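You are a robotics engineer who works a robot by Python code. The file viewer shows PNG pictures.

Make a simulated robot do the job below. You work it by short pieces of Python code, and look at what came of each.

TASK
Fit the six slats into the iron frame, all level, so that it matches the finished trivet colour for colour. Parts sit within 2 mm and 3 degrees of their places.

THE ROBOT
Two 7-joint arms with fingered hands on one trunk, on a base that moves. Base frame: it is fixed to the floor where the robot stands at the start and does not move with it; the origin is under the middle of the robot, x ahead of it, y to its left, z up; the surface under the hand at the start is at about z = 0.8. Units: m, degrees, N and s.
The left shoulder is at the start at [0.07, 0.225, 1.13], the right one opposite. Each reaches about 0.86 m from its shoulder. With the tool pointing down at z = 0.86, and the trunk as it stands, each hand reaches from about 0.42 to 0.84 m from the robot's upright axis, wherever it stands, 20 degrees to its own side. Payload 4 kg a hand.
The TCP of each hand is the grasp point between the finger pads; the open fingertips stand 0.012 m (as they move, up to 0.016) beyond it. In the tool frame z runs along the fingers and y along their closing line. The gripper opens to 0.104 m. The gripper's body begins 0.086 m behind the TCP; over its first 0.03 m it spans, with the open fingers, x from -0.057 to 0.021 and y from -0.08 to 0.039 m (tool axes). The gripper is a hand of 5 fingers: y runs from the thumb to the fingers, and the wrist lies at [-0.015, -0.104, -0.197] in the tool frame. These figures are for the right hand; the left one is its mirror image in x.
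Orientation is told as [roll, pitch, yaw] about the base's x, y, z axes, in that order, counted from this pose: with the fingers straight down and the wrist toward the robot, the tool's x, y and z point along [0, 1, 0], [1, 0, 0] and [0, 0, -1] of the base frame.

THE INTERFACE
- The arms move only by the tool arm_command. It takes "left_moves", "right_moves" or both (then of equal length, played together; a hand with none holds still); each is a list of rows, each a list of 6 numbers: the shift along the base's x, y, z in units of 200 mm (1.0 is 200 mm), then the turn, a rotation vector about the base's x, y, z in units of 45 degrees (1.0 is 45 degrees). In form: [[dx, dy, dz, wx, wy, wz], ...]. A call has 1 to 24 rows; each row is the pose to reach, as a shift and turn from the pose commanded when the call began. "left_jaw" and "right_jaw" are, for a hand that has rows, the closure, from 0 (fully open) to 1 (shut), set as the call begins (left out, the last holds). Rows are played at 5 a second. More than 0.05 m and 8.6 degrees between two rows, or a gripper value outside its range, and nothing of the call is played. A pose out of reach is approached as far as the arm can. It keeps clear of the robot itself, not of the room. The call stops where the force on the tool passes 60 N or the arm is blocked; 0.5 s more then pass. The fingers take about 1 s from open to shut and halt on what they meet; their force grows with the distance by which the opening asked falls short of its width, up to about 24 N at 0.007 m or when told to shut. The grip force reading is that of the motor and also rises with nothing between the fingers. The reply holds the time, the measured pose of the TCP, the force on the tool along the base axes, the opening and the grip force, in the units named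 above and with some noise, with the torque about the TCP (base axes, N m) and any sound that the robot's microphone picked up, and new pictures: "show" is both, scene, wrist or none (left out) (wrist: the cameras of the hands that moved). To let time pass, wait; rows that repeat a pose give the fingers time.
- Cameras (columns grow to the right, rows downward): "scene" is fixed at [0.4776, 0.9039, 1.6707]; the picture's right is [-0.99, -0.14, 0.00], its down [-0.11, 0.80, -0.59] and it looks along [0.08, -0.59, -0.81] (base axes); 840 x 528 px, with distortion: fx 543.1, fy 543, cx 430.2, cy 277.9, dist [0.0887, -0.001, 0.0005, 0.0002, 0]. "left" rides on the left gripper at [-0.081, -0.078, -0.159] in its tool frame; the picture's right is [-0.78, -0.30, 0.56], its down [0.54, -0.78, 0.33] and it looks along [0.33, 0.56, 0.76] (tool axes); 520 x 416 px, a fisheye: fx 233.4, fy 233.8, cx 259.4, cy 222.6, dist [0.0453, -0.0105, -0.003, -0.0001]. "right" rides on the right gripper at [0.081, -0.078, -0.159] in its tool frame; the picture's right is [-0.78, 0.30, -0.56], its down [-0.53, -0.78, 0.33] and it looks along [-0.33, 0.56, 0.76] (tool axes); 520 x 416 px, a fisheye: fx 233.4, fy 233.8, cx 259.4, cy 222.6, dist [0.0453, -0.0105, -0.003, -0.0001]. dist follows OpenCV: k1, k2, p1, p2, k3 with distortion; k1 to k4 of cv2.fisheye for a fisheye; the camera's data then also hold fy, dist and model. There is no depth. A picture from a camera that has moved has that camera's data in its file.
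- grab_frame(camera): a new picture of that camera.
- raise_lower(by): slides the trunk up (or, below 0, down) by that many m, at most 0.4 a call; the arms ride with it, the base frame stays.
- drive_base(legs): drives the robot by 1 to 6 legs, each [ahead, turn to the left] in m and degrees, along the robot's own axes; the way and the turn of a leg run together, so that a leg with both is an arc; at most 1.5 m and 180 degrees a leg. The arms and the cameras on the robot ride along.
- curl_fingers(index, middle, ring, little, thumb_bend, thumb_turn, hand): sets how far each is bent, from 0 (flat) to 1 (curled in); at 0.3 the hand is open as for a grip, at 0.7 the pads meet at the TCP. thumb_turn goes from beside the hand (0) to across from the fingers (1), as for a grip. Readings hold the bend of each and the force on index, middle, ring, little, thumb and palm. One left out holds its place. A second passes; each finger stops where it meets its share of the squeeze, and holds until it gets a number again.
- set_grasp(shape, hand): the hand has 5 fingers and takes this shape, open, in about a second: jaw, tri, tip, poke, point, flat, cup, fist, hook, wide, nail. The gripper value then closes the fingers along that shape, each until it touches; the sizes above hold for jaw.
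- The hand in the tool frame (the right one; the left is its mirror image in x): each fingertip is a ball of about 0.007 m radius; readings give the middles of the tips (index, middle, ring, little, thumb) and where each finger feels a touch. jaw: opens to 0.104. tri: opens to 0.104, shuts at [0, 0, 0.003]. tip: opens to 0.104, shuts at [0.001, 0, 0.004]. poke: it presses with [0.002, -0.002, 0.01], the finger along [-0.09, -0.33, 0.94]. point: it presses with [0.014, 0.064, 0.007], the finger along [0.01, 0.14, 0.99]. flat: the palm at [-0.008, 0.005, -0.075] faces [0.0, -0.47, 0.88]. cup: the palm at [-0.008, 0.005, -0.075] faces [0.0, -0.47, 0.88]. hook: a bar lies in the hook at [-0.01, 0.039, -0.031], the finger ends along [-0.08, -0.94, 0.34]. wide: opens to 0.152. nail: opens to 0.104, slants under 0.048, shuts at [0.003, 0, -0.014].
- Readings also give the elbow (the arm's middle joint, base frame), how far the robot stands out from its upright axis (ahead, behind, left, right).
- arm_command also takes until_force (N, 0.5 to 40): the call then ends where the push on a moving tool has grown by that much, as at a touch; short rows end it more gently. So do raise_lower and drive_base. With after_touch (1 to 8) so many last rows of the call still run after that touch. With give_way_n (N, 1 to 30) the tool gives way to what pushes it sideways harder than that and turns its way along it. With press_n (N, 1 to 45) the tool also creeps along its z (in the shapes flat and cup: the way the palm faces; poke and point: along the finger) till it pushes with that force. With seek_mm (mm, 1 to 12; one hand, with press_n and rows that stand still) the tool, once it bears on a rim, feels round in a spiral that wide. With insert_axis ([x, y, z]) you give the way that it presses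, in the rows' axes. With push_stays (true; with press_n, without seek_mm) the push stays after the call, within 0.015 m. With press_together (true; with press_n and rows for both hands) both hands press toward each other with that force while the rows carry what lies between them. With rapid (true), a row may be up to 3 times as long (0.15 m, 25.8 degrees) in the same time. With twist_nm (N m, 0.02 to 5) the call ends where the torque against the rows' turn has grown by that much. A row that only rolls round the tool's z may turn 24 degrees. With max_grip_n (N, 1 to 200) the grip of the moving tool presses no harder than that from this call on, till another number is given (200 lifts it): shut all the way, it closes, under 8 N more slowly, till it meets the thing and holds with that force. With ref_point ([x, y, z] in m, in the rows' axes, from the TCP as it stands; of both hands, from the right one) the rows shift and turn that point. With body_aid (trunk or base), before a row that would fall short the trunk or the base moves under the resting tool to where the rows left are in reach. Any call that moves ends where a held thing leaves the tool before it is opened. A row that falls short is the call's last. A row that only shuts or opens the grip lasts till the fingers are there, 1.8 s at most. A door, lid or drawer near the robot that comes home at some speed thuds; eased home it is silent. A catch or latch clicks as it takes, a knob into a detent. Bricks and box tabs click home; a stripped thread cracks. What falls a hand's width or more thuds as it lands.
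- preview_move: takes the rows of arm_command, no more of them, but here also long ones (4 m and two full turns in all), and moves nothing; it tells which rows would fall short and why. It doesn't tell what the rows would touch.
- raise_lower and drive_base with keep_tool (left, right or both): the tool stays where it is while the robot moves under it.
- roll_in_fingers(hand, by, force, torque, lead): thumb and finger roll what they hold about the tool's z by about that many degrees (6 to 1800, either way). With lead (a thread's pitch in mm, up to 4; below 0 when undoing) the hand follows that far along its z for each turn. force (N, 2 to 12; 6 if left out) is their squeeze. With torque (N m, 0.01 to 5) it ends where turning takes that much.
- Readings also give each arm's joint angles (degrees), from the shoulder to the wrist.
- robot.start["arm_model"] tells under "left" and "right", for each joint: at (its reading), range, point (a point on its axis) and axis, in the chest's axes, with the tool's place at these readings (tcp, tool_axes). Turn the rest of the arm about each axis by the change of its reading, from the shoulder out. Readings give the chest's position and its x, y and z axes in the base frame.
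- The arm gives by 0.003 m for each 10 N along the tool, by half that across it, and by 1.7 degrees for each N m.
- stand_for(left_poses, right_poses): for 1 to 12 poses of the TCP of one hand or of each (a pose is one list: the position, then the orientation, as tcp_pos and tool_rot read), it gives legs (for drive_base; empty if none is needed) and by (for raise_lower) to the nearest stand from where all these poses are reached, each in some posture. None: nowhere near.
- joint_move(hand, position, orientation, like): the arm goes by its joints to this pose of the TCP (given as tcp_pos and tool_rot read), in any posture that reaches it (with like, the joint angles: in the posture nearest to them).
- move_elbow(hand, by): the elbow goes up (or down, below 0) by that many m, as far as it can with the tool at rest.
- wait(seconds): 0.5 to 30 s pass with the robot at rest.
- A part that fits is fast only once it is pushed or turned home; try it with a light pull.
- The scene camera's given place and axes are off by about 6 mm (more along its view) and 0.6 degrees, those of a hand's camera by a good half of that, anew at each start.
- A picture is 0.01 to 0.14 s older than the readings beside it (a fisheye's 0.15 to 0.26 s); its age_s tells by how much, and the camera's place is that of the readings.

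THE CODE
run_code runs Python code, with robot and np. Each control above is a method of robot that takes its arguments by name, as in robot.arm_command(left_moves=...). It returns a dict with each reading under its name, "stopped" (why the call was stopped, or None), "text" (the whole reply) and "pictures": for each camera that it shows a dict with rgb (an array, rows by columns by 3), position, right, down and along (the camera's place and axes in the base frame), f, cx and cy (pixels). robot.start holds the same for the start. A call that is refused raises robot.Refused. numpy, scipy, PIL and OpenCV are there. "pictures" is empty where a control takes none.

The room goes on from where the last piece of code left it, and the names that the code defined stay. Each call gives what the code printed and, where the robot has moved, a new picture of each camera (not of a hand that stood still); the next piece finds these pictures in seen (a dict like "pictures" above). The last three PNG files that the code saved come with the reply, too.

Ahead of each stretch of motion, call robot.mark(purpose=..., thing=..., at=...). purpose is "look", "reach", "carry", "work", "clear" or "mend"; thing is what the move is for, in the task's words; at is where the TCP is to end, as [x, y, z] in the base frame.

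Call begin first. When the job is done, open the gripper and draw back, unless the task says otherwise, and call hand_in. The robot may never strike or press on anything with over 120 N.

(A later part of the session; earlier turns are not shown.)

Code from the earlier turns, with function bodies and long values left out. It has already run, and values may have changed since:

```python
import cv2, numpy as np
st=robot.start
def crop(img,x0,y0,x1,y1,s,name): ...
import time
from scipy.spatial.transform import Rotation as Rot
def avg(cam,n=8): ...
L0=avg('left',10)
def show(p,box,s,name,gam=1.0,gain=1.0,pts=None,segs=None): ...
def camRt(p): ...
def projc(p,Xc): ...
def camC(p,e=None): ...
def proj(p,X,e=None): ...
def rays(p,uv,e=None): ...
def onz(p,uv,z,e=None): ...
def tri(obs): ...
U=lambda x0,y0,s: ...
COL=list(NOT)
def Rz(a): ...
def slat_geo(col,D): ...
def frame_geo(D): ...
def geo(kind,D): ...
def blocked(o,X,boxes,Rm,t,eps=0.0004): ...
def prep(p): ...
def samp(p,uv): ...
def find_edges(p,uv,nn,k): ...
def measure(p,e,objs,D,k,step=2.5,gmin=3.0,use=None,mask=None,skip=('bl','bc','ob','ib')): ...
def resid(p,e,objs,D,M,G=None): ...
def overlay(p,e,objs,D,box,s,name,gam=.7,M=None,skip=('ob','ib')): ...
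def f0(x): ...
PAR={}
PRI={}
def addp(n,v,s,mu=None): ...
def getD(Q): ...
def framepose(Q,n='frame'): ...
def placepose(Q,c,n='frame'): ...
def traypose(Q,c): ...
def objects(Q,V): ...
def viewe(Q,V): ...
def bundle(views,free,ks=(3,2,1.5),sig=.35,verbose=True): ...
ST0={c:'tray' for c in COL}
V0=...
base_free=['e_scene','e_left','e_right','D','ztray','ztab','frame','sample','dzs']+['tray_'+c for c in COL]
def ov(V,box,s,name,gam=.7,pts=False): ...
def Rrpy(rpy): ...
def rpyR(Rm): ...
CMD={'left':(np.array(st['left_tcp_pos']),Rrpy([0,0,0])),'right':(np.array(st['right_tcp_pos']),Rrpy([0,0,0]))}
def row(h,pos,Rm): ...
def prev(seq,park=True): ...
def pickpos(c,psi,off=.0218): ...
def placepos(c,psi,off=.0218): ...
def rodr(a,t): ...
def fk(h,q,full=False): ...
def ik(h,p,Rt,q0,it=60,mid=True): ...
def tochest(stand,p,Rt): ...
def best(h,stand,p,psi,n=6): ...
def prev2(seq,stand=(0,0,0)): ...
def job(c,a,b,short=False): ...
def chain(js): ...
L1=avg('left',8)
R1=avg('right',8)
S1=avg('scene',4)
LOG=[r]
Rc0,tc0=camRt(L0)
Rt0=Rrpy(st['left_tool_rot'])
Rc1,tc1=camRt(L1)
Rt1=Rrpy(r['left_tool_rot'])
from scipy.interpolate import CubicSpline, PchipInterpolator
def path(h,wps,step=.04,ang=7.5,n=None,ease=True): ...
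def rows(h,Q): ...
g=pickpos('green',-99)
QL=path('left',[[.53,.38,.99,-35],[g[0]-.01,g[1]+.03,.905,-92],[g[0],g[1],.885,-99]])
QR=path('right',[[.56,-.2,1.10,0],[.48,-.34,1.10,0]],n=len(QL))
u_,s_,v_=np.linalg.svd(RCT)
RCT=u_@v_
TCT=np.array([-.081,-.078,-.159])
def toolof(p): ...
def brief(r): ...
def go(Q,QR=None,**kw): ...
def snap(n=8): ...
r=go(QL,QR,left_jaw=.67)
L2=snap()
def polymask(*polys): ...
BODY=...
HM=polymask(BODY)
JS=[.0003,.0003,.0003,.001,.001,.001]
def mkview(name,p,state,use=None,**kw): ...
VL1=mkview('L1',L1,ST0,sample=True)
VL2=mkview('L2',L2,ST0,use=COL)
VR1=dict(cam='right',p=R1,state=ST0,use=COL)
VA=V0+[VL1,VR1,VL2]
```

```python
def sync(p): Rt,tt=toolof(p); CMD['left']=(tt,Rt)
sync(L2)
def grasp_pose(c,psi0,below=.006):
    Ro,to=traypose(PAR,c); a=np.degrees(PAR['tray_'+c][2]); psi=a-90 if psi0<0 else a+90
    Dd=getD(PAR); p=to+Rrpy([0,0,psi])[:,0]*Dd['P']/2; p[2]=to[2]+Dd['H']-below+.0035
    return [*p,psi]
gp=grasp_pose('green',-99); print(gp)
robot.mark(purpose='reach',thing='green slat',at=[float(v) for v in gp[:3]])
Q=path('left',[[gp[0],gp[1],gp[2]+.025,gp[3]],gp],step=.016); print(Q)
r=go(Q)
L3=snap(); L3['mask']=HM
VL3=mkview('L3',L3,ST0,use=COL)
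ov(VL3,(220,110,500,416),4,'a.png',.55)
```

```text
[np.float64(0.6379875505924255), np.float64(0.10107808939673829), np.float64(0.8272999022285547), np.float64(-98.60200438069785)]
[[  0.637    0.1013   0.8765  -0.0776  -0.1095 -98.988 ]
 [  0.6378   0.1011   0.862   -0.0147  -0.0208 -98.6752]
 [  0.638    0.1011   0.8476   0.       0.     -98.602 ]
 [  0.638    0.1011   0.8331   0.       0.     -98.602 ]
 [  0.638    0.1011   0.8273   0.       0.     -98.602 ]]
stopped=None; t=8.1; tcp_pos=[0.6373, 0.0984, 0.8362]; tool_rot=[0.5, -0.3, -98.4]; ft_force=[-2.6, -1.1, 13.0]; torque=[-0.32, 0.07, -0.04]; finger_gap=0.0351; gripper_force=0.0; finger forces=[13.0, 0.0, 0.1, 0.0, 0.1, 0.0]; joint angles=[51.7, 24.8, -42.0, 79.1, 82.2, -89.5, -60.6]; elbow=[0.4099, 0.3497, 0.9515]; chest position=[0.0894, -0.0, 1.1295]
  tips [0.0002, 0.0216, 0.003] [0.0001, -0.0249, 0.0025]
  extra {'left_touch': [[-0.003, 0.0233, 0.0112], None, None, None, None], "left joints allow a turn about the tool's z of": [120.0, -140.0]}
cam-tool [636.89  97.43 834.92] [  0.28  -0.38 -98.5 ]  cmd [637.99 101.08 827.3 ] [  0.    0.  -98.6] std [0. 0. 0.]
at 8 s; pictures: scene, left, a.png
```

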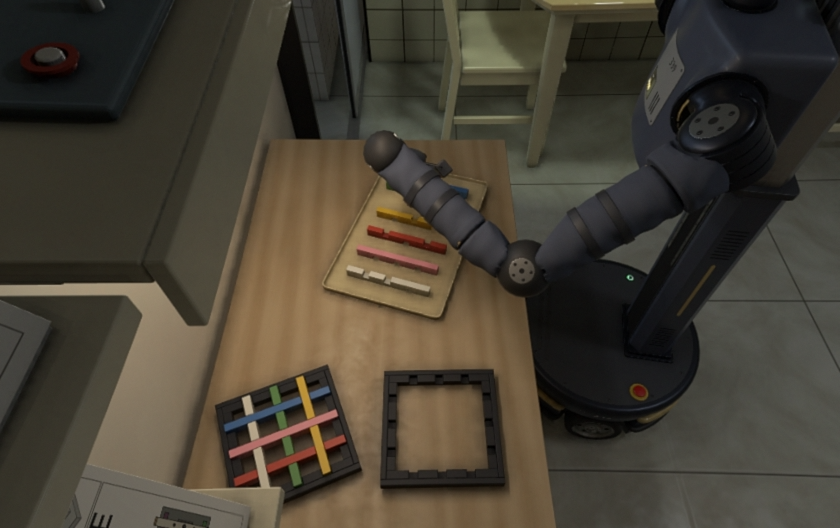

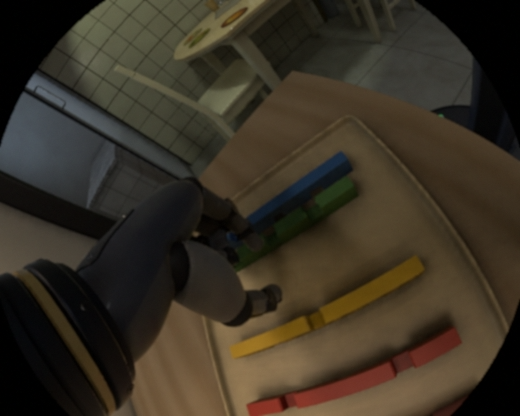

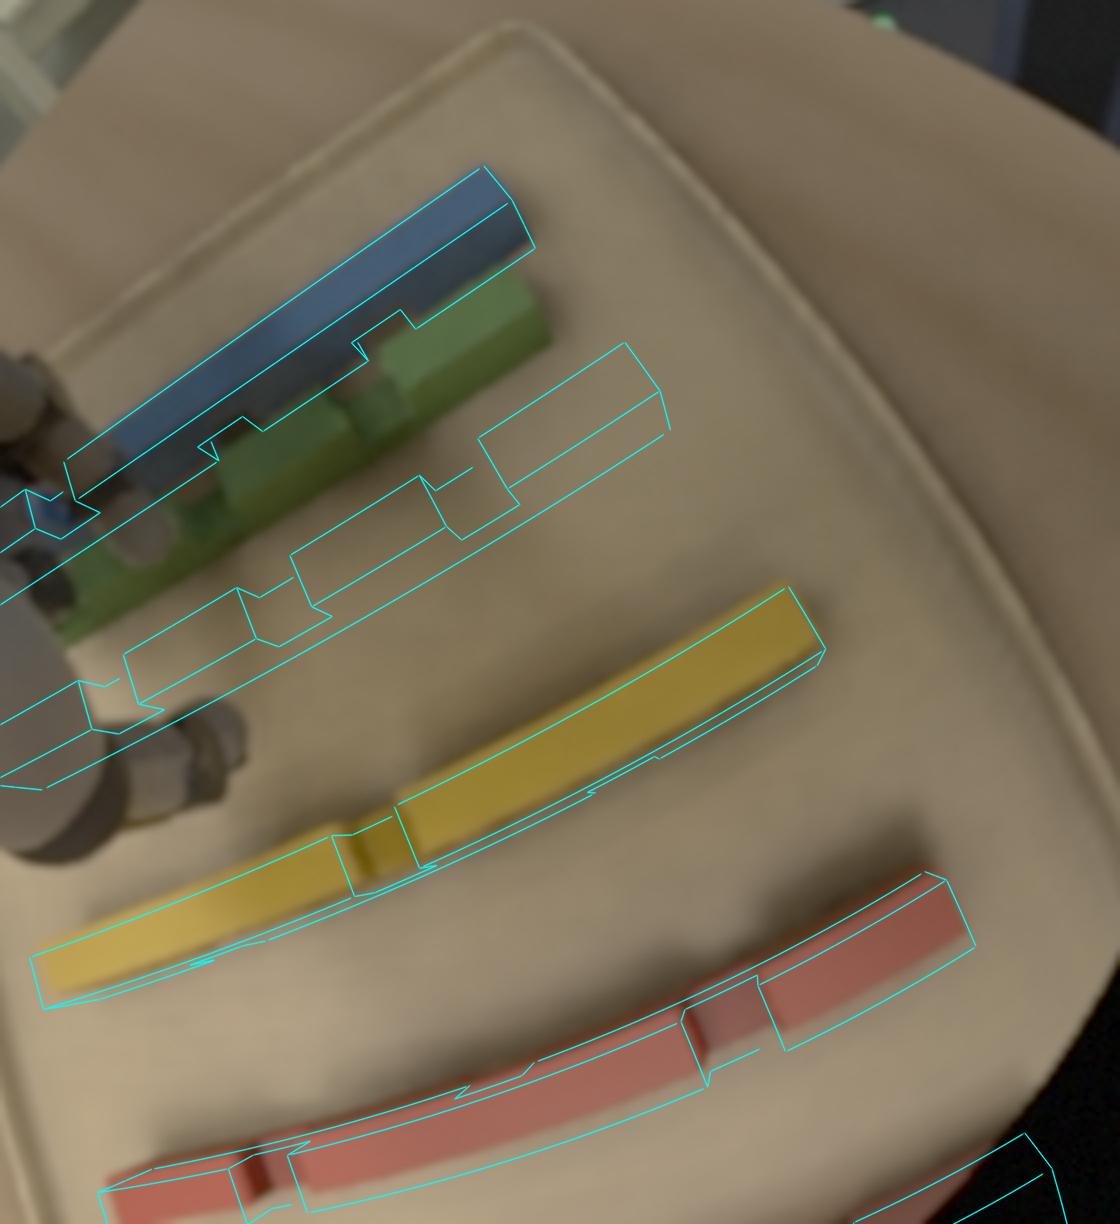

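```python
R3=avg('right',8); S3=avg('scene',6)
# keep the old place for the old views
def traypose(Q,c,key=None):
    f=Q[key or 'tray_'+c]; return Rz(f[2]),np.array([f[0],f[1],Q['ztray'][0]])
_objects=objects
def objects(Q,V):
    s=V['state']; o=_objects(Q,dict(V,state={c:v for c,v in s.items() if not v.startswith('t:')}))
    for c,v in s.items():
        if v.startswith('t:'): o[c]=(c,)+traypose(Q,c,v[2:])
    return o
ua=U(220,110,4)
X=onz(L3,[ua(527,285),ua(398,373),ua(235,480)],.826,viewe(PAR,VL3)); print(X)
ang=np.arctan2(*(X[2]-X[0])[[1,0]]); c0=X[0]+Rz(ang)@[.083,0,0]; print(c0,np.degrees(ang))
addp('g2',[c0[0],c0[1],ang],[.02,.02,.1])
ST1=dict(ST0,green='t:g2'); VL3['state']=ST1
addp('jL3',np.zeros(6),np.array(JS)*3)
bundle([VL3],['e_left','ztray','g2','jL3'],ks=(4,3,2))
ov(VL3,(220,110,500,416),4,'a.png',.55)
show(R3,(0,40,130,200),7,'b.png',gam=.6)
show(L3,(200,130,380,320),6,'c.png',gam=.5)
```

```text
[[0.5379 0.0855 0.826 ]
 [0.5697 0.081  0.826 ]
 [0.6113 0.0746 0.826 ]]
[0.62   0.0733 0.826 ] -8.399967684864857
e_left [-0.21 -0.17  0.71 -6.39 -0.3  -0.7 ] +- [1.57 1.16 2.23 2.5  2.69 2.51]
ztray [809.69] +- [2.84]
g2 [ 621.71   74.26 -152.97] +- [0.29 0.33 5.9 ]
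L3 567 med 0.15 [-0.04 -0.03  0.04 -3.6  -0.17 -0.39]
at 8 s; pictures: a.png, b.png, c.png
```

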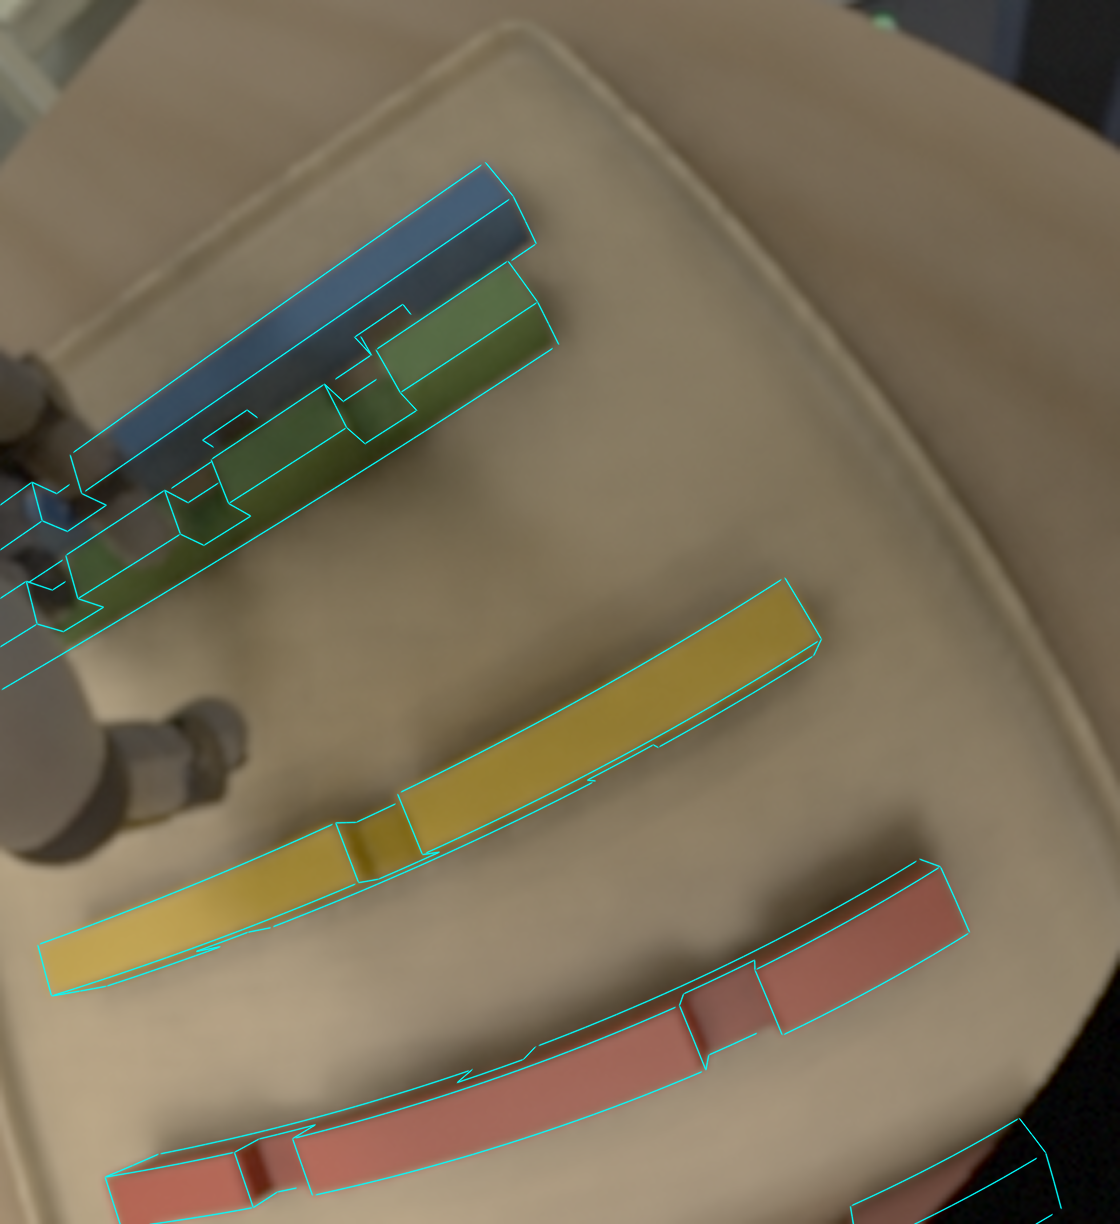

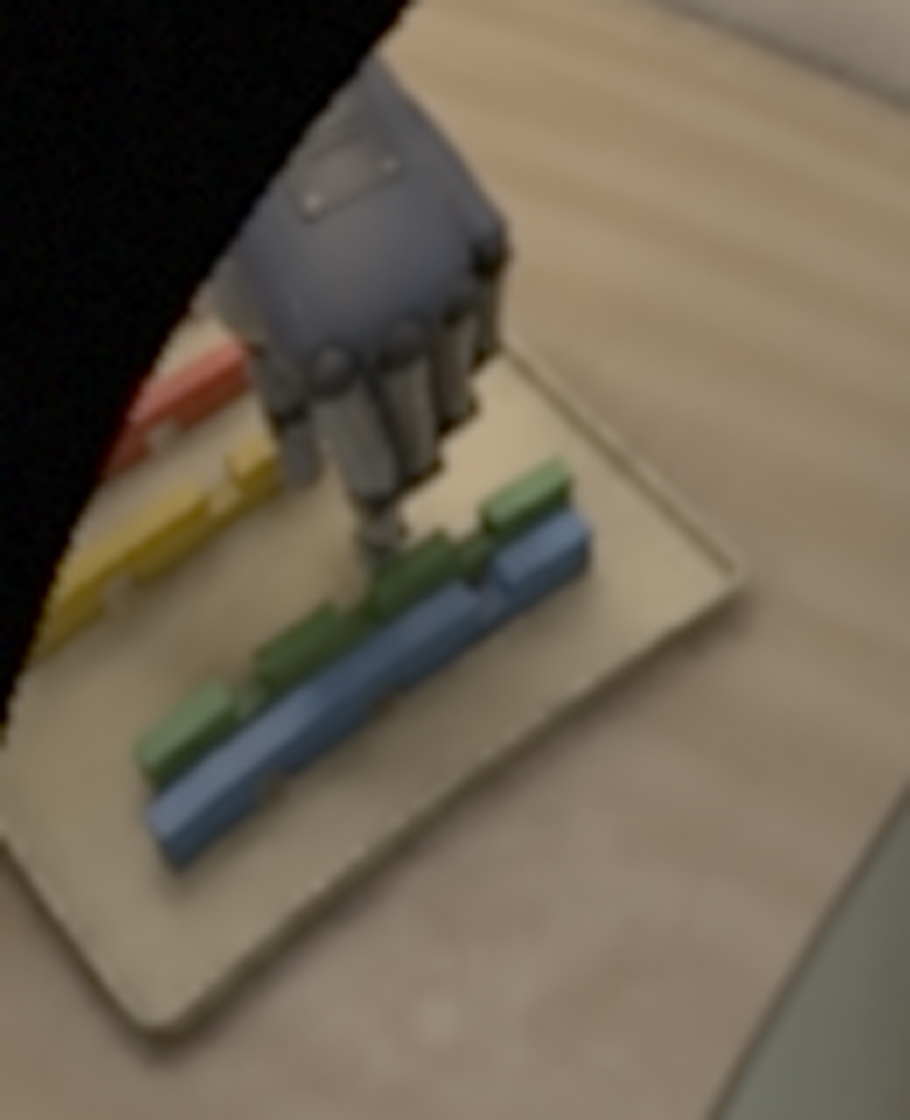

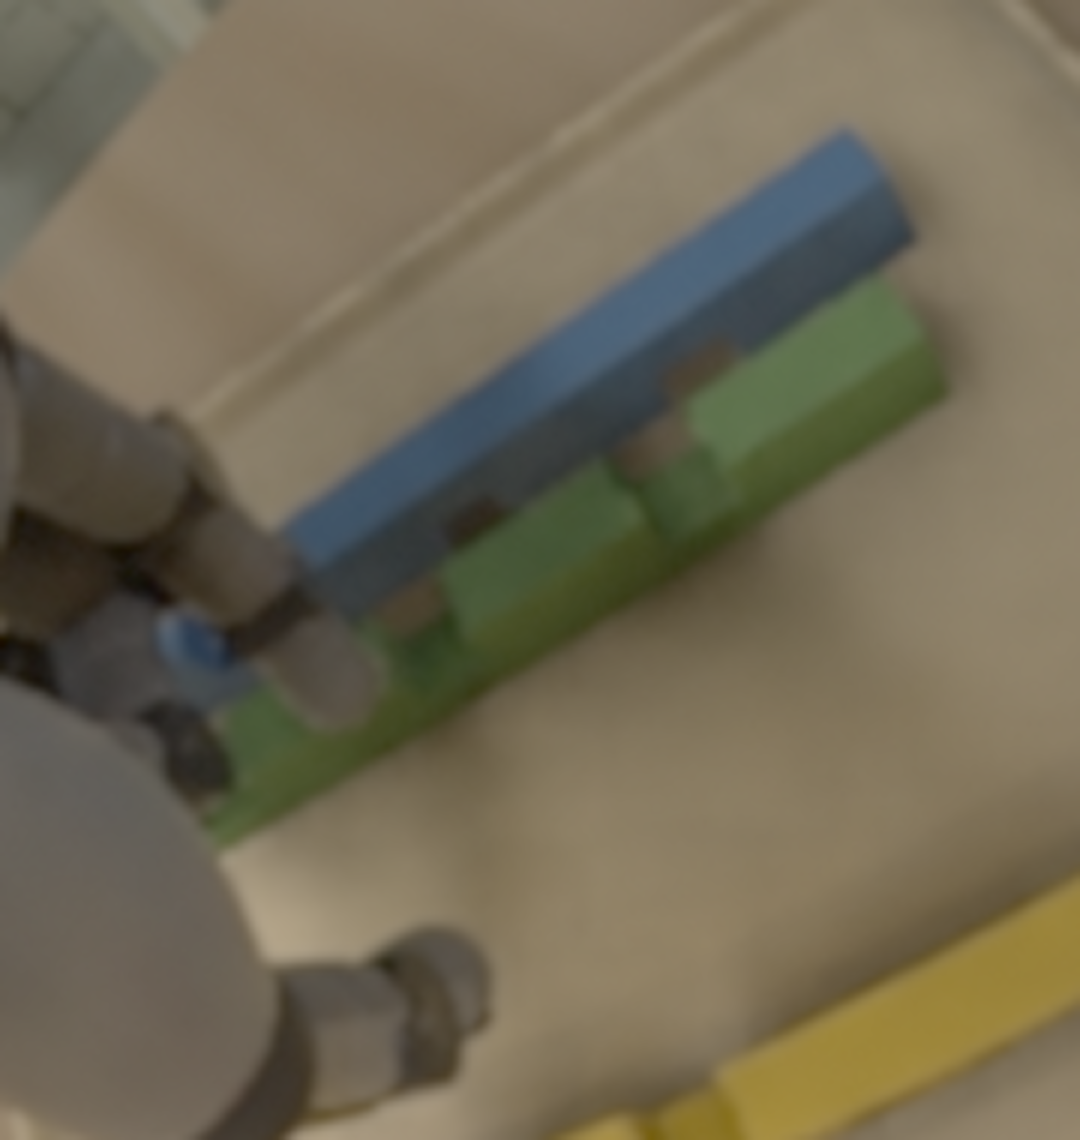

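```python
VA=V0+[VL1,VR1,VL2,VL3]
bundle(VA,base_free+['jL1','jL2','jL3','g2'],ks=(2,1.5))
def tool_plane(V,uv,x=0.):
    t,v=rays(V['p'],uv,viewe(PAR,V)); Rt,tt=V['tool']; t=(t-tt)@Rt; v=v@Rt
    return t+v*((x-t[0])/v[:,0])[:,None]
uc=U(200,130,6)
print('index L3',tool_plane(VL3,[uc(335,680),uc(272,620),uc(170,515)],-.001)*1000)
print('thumb L3',tool_plane(VL3,[uc(437,980),uc(420,1020),uc(310,1030)],0)*1000)
ud=U(220,160,6)
print('index L2',tool_plane(VL2,[ud(212,492),ud(160,430),ud(65,315)],-.001)*1000)
print('thumb L2',tool_plane(VL2,[ud(316,800),ud(300,845),ud(185,860)],0)*1000)
for V,box,nm in((VL1,(200,170,320,360),'a.png'),):
    f=LOG[0]['left_fingertips']; X=np.array([f[0],f[4]])@V['tool'][0].T+V['tool'][1]
    show(V['p'],box,6,nm,gam=.5,pts=proj(V['p'],X,viewe(PAR,V)))
Rg,tg=traypose(PAR,'green','g2'); Rb,tb=traypose(PAR,'blue'); print('blue in green axes',(tb-tg)@Rg*1000)
show(st['pictures']['scene'],(410,0,520,90),10,'b.png',gam=.5)
show(S1,(440,190,580,300),8,'c.png',gam=.5)
```

```text
e_scene [  1.54  -2.87   5.57 -11.12  -9.66 -21.62] +- [1.89 1.91 2.24 1.29 1.71 1.38]
e_left [ 0.31 -0.01  3.1  -2.04  1.27 -2.59] +- [1.11 0.96 1.55 1.28 1.29 1.31]
e_right [ 1.69 -0.33  2.12  8.38  3.74  2.72] +- [1.28 1.23 1.77 1.9  2.6  1.85]
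D [166.66  11.93  19.73  43.66  14.14  92.85  71.47  84.61  13.83  13.41   0.7 ] +- [0.43 0.04 0.54 0.12 0.17 0.23 0.19 0.28 0.28 2.81 2.81]
ztray [809.22] +- [2.18]
ztab [810.07] +- [3.57]
frame [508.52 577.7  179.27] +- [0.84 0.84 1.83]
sample [744.65 634.32 551.48] +- [1.31 1.07 1.78]
dzs [2.47] +- [0.77]
tray_blue [ 609.11   51.01 -150.37] +- [0.76 0.71 2.04]
tray_green [ 616.66  104.01 -150.3 ] +- [0.78 0.63 2.04]
tray_yellow [ 624.89  157.02 -149.49] +- [0.79 0.57 1.53]
tray_red [ 632.59  210.19 -149.54] +- [0.82 0.54 1.59]
tray_pink [ 641.6   263.31 -149.23] +- [1.03 0.55 2.1 ]
tray_white [ 649.15  316.37 -149.18] +- [0.94 0.58 2.48]
g2 [ 622.18   73.8  -153.87] +- [0.81 0.75 6.16]
scene 1468 med 0.13 
left 559 med 0.17 
right 385 med 0.18 
L1 668 med 0.17 [ 0.01 -0.    0.74 -0.64 -0.62  0.31]
right 432 med 0.15 
L2 539 med 0.12 [ 0.02 -0.11  0.09  0.43 -0.24 -0.31]
L3 563 med 0.13 [-0.82  0.26 -2.2  -5.74 -1.18  0.45]
index L3 [[ -1.      18.8712  -3.3606]
 [ -1.      24.9786 -15.5357]
 [ -1.      35.6409 -33.423 ]]
thumb L3 [[  0.     -26.7739  -1.8755]
 [  0.     -32.9136  -9.7047]
 [  0.     -35.7861 -34.0252]]
index L2 [[ -1.      23.56     0.1134]
 [ -1.      31.2212  -9.0295]
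 [ -1.      45.0106 -25.1466]]
thumb L2 [[  0.     -24.0601   1.3343]
 [  0.     -30.9942  -6.7665]
 [  0.     -34.6238 -32.5136]]
blue in green axes [ -9.4184 -24.5204   0.    ]
at 8 s; pictures: a.png, b.png, c.png
```

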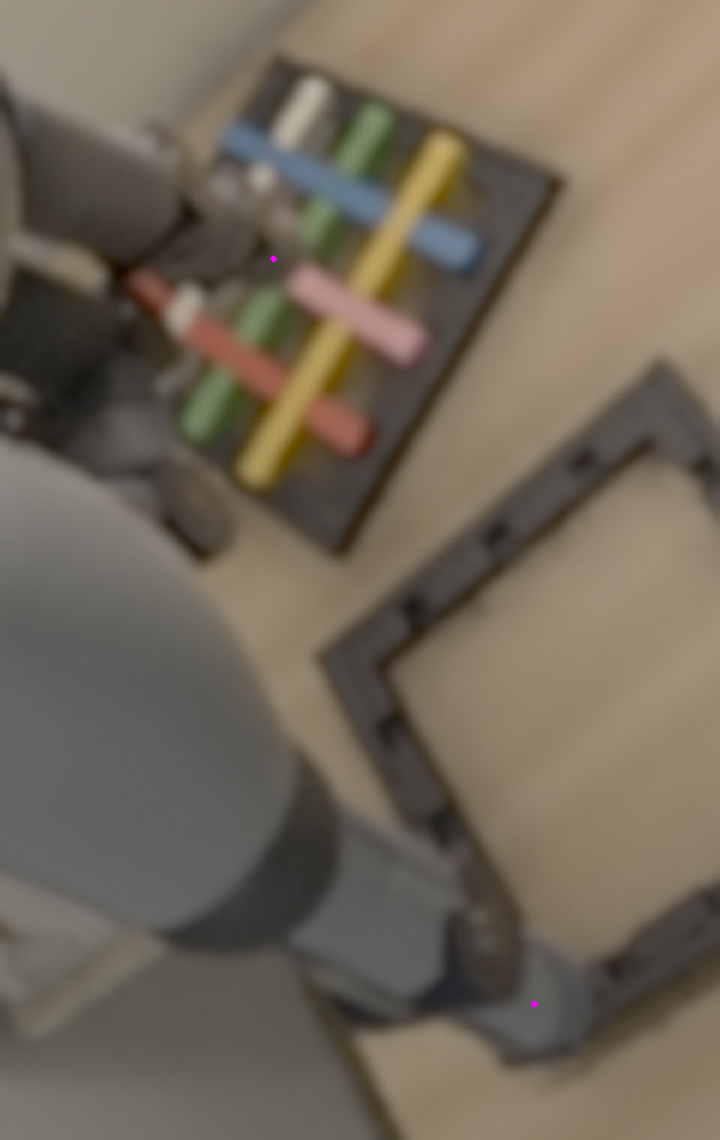

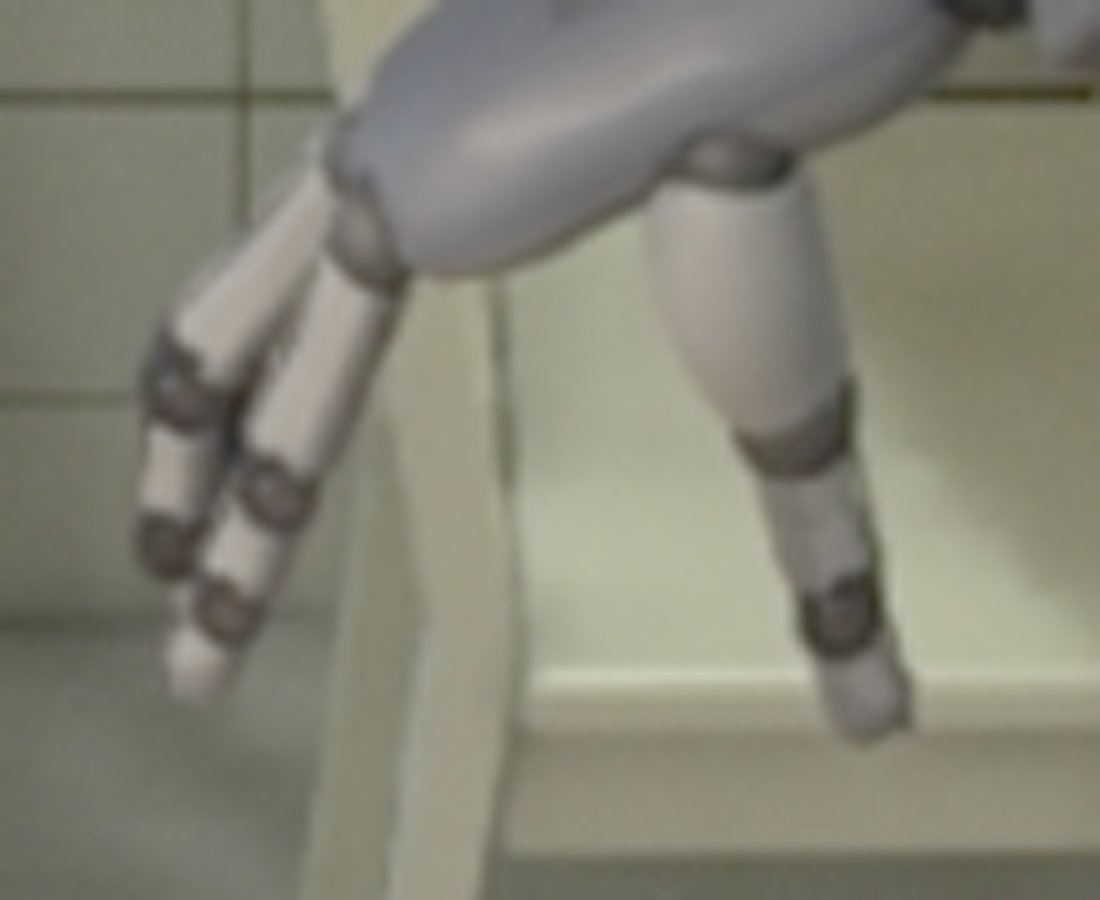

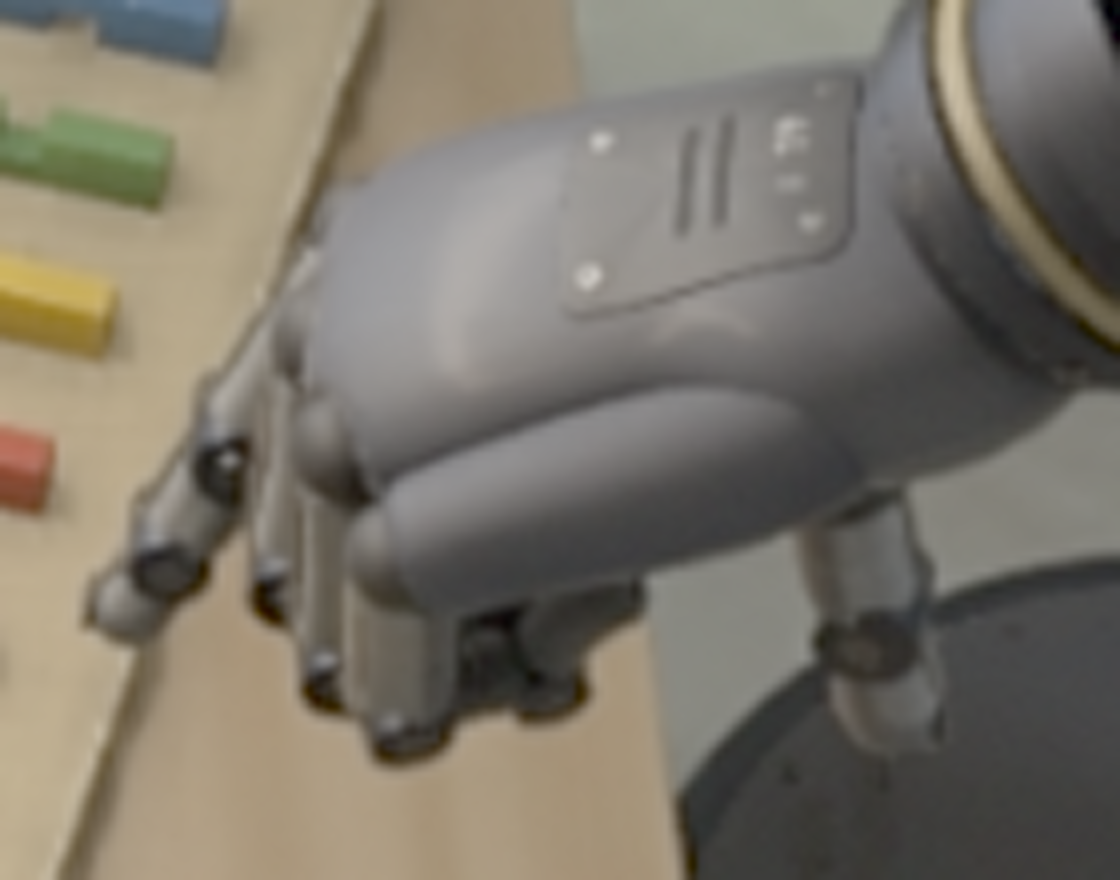

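```python
def toolof(p,j=None):
    Rc,tc=camC(p,j); Rt=Rc.T@RCT; return Rt,tc-Rt@TCT
def vtool(Q,V): return toolof(V['p'],Q[V['j']])
_objects2=objects
def objects(Q,V):
    if 'j' in V: V=dict(V,tool=vtool(Q,V))
    return _objects2(Q,V)
JS=[.0007,.0007,.0007,.002,.002,.002]
for n in('jL1','jL2'): PRI[n]=(np.zeros(6),np.array(JS))
PRI['jL3']=(np.zeros(6),np.array(JS)*5)
def pose6(p,Rm): return np.r_[p,rpyR(Rm)]
Rg,tg=traypose(PAR,'green','g2'); H_=getD(PAR)['H']
psi=np.degrees(PAR['g2'][2])-90
Rm=Rot.from_rotvec(Rg[:,0]*np.radians(-10)).as_matrix()@Rrpy([0,0,psi])
ball=tg+Rg@[.033,-.0137,H_+.0005]; tcp=ball-Rm@[0,.0165,.0045]; print(ball,tcp,rpyR(Rm))
# the arm is commanded 8 mm under where it rests: rows count from the commanded pose
print(CMD['left'][0])
robot.mark(purpose='mend',thing='green slat',at=[float(v) for v in tcp])
c=CMD['left'][0]
hov=tcp+[0,0,.018]
Q=np.array([[c[0],c[1],.840,0,0,psi],[c[0]+.001,c[1]-.003,.850,-1,0,psi],pose6((c+hov)/2*[1,1,0]+[0,0,.853],Rot.from_rotvec(Rg[:,0]*np.radians(-5.5)).as_matrix()@Rrpy([0,0,psi])),pose6(hov,Rm)])
print(Q)
r=go(Q[:2])
```

```text
[0.6527 0.0552 0.8294] [0.6553 0.072  0.831 ] [  0.     -10.     -98.8164]
[0.638  0.1011 0.8273]
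[[  0.638    0.1011   0.84     0.       0.     -98.8164]
 [  0.639    0.0981   0.85    -1.       0.     -98.8164]
 [  0.6466   0.0866   0.853    0.      -5.5    -98.8164]
 [  0.6553   0.072    0.849    0.     -10.     -98.8164]]
stopped=None; t=9.0; tcp_pos=[0.6388, 0.0965, 0.8484]; tool_rot=[-0.8, 0.4, -98.5]; ft_force=[-1.5, -0.5, -0.4]; torque=[0.0, 0.04, 0.0]; finger_gap=0.0354; gripper_force=0.1; finger forces=[0.1, 0.1, 0.0, 0.0, 0.0, 0.0]; joint angles=[53.7, 24.1, -42.2, 78.8, 82.6, -91.8, -58.6]; elbow=[0.4142, 0.3504, 0.9583]; chest position=[0.0895, -0.0002, 1.13]
  tips [0.0003, 0.0246, 0.0041] [0.0001, -0.0249, 0.0025]
  extra {"left joints allow a turn about the tool's z of": [120.0, -130.0]}
at 9 s; pictures: scene, left
```

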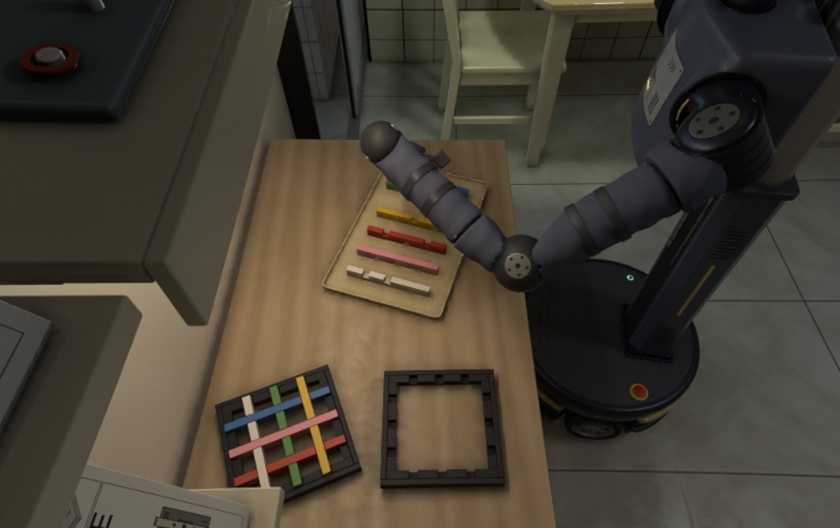

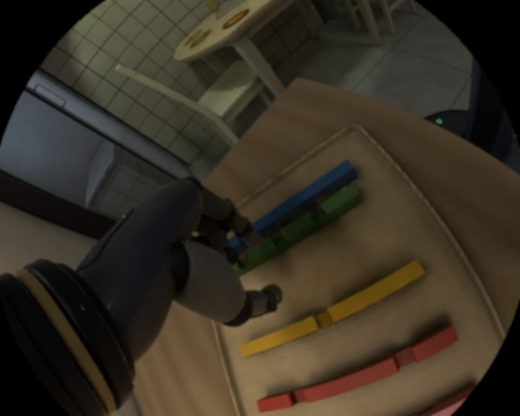

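```python
r=go(Q[2:],left_jaw=1-.018/.104)
L4=snap()
HM2=polymask([[0,255],[70,250],[160,178],[195,172],[238,197],[272,250],[268,262],[288,275],[288,298],[280,313],[232,332],[175,306],[140,365],[135,416],[0,416]])
L4['mask']=HM2
VL4=mkview('L4',L4,ST1,use=COL)
bundle([VL4],['jL4','g2'],ks=(4,2,1.5))
Rt,tt=vtool(PAR,VL4); print(tt,rpyR(Rt))
f=r['left_fingertips']; X=np.array([f[0],f[4]])@Rt.T+tt
Rg,tg=traypose(PAR,'green','g2'); print('tips in green axes',(X-tg)@Rg*1000)
ov(VL4,(200,110,480,416),4,'a.png',.55)
show(L4,(200,160,360,340),6,'b.png',gam=.5,pts=proj(L4,X,viewe(PAR,VL4)))
```

```text
stopped=None; t=10.0; tcp_pos=[0.6555, 0.0712, 0.8486]; tool_rot=[-0.1, -9.8, -98.4]; ft_force=[-0.1, 0.6, -0.9]; torque=[-0.01, -0.01, -0.03]; finger_gap=0.0192; gripper_force=0.0; finger forces=[0.0, 0.0, 0.0, 0.0, 0.0, 0.0]; joint angles=[52.6, 20.6, -38.4, 71.6, 87.3, -88.3, -65.1]; elbow=[0.4173, 0.3323, 0.951]; chest position=[0.0894, 0.0002, 1.1301]
  tips [-0.0017, 0.0095, 0.0018] [-0.0012, -0.0118, 0.0006]
  extra {"left joints allow a turn about the tool's z of": [110.0, -140.0]}
cam-tool [655.84  71.57 849.02] [ -0.19  -9.85 -98.48]  cmd [655.3   72.03 849.01] [  0.   -10.   -98.82] std [0. 0. 0.]
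g2 [ 622.7    73.25 -151.98] +- [0.25 0.16 3.04]
L4 490 med 0.12 [-1.3  -1.03 -0.73  0.02 -2.63 -0.61]
[0.6563 0.0709 0.851 ] [ -0.1046  -9.9415 -98.4068]
tips in green axes [[31.9557 -6.9116 41.6876]
 [32.3466 14.2779 39.1914]]
at 10 s; pictures: scene, left, a.png, b.png
```

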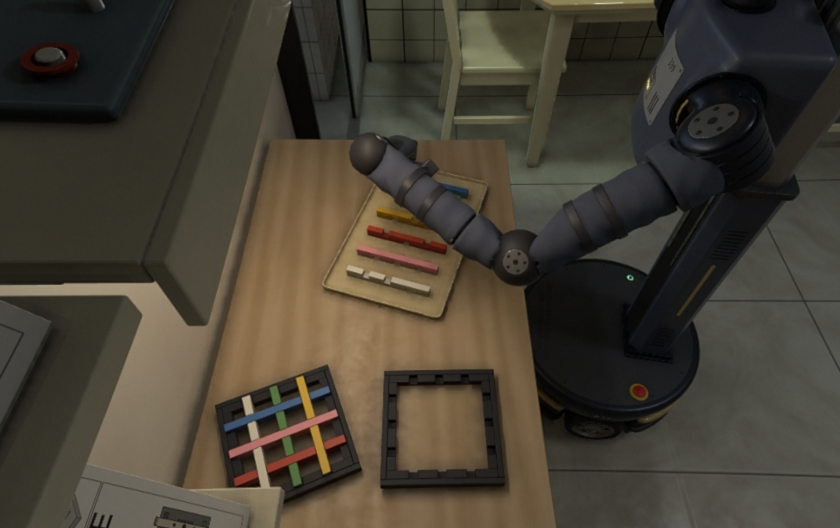

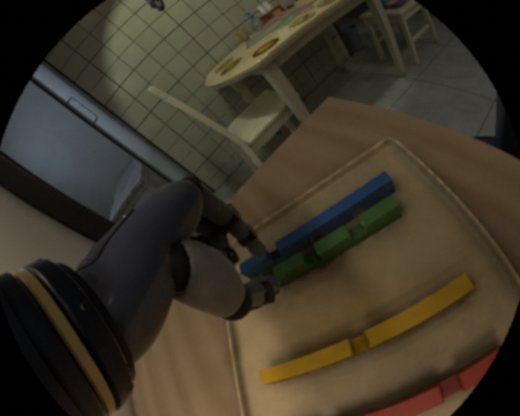

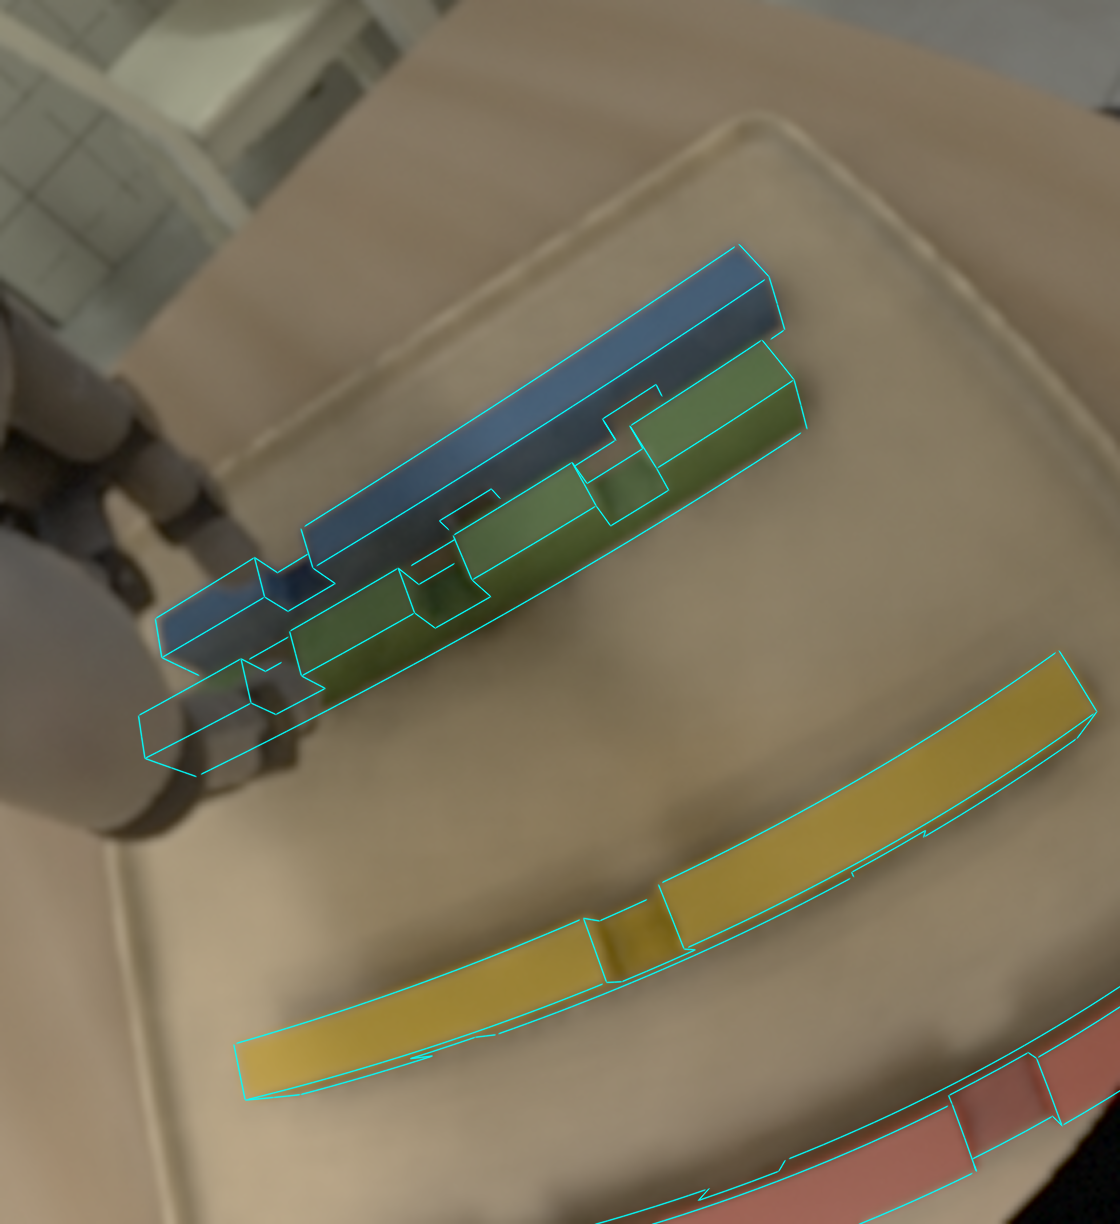

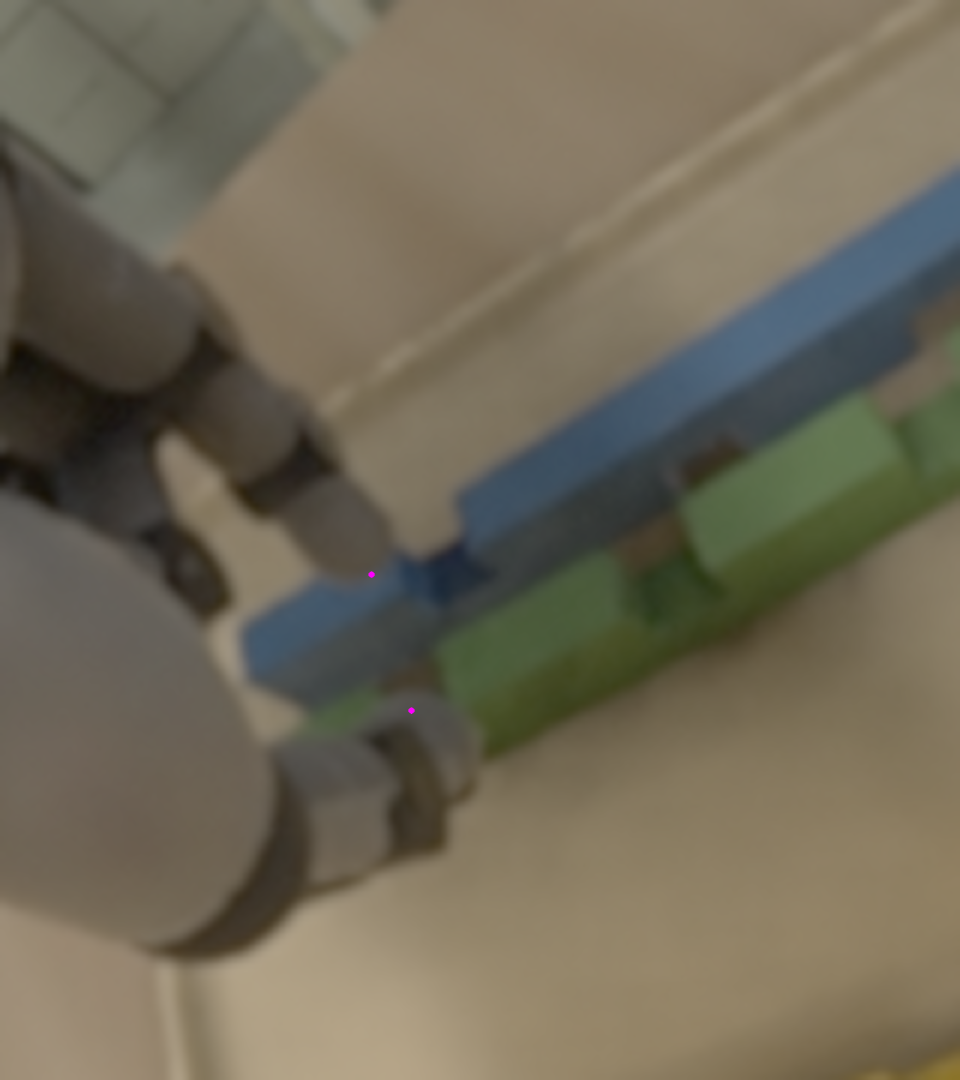

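```python
r=robot.wait(seconds=.5); brief(r)
p=avg('left',8); print(toolof(p)[1],toolof(L4)[1], np.abs(p['rgb']-L4['rgb'])[150:350,200:400].mean())
VA=V0+[VL1,VR1,VL2,VL3,VL4]
bundle(VA,base_free+['jL1','jL2','jL3','jL4','g2'],ks=(2,1.5))
Rt,tt=vtool(PAR,VL4); print(tt,rpyR(Rt))
f=r['left_fingertips']; X=np.array([f[0],f[4]])@Rt.T+tt
Rg,tg=traypose(PAR,'green','g2'); print('tips in green axes',(X-tg)@Rg*1000)
def ballsegs(V,X,rad):
    Rm,o=camC(V['p'],viewe(PAR,V)); out=[]
    for x,q in zip(X,rad):
        d=(x-o)/np.linalg.norm(x-o); a=np.cross(d,[0,0,1]); a/=np.linalg.norm(a); b=np.cross(d,a); t=np.linspace(0,2*np.pi,30)
        out.append(proj(V['p'],x+q*(np.outer(np.cos(t),a)+np.outer(np.sin(t),b)),viewe(PAR,V)))
    return out
show(p,(220,210,320,320),9,'b.png',gam=.5,segs=ballsegs(VL4,X,[.007,.008]))
```

```text
stopped=None; t=10.5; tcp_pos=[0.6555, 0.0713, 0.8484]; tool_rot=[-0.1, -9.8, -98.3]; ft_force=[0.2, 0.3, 0.6]; torque=[0.01, 0.0, -0.02]; finger_gap=0.0156; gripper_force=0.0; finger forces=[0.0, 0.0, 0.0, 0.0, 0.1, 0.1]; joint angles=[52.5, 20.7, -38.4, 71.7, 87.2, -88.2, -65.0]; elbow=[0.4151, 0.33, 0.9494]; chest position=[0.0895, -0.0, 1.1301]
  tips [-0.0002, 0.0163, 0.0047] [0.0011, -0.0156, 0.0027]
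  extra {'left_mean force': [-0.2, -0.18, -0.2], 'right_mean force': [-0.01, 0.03, 0.63]}
[0.6558 0.0716 0.8487] [0.6558 0.0716 0.849 ] 2.2499793
e_scene [  0.97  -1.38   5.92 -10.49  -9.37 -21.19] +- [1.92 1.87 2.35 1.31 1.73 1.39]
e_left [ 0.03  0.07  3.54 -2.54  1.67 -2.27] +- [1.14 1.01 1.45 1.34 1.31 1.39]
e_right [ 1.43 -0.44  2.66  8.15  3.5   2.78] +- [1.25 1.26 1.7  1.91 2.61 1.87]
D [166.92  11.95  19.53  43.63  13.71  92.87  71.49  84.65  13.87  13.38   0.69] +- [0.46 0.04 0.45 0.12 0.16 0.25 0.2  0.29 0.28 2.81 2.81]
ztray [808.46] +- [2.11]
ztab [809.07] +- [3.54]
frame [508.86 578.21 178.88] +- [0.89 1.   1.85]
sample [745.08 634.67 551.02] +- [1.39 1.23 1.8 ]
dzs [2.54] +- [0.71]
tray_blue [ 609.49   51.1  -150.13] +- [0.84 0.77 1.98]
tray_green [ 617.04  104.12 -150.32] +- [0.87 0.7  2.05]
tray_yellow [ 625.1   157.18 -149.82] +- [0.88 0.65 1.52]
tray_red [ 633.04  210.43 -149.41] +- [0.91 0.63 1.63]
tray_pink [ 641.88  263.61 -149.71] +- [1.1  0.65 2.12]
tray_white [ 649.49  316.67 -149.71] +- [1.01 0.69 2.48]
g2 [ 622.7    73.48 -153.22] +- [0.88 0.76 3.14]
scene 1468 med 0.13 
left 562 med 0.16 
right 385 med 0.19 
L1 674 med 0.16 [-0.18 -0.16  1.82 -0.57  0.46  0.21]
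right 433 med 0.15 
L2 541 med 0.12 [ 0.45  0.25  0.22  0.34  0.01 -0.4 ]
L3 561 med 0.14 [-0.34  0.42 -2.11 -6.83 -1.13  0.8 ]
L4 493 med 0.12 [-0.83 -0.67 -0.65 -0.46 -2.   -0.3 ]
[0.6562 0.0713 0.8504] [ -0.1128  -9.8946 -98.4177]
tips in green axes [[ 33.3452 -13.8918  40.154 ]
 [ 34.4487  17.8845  36.6401]]
at 11 s; pictures: scene, left, b.png
```

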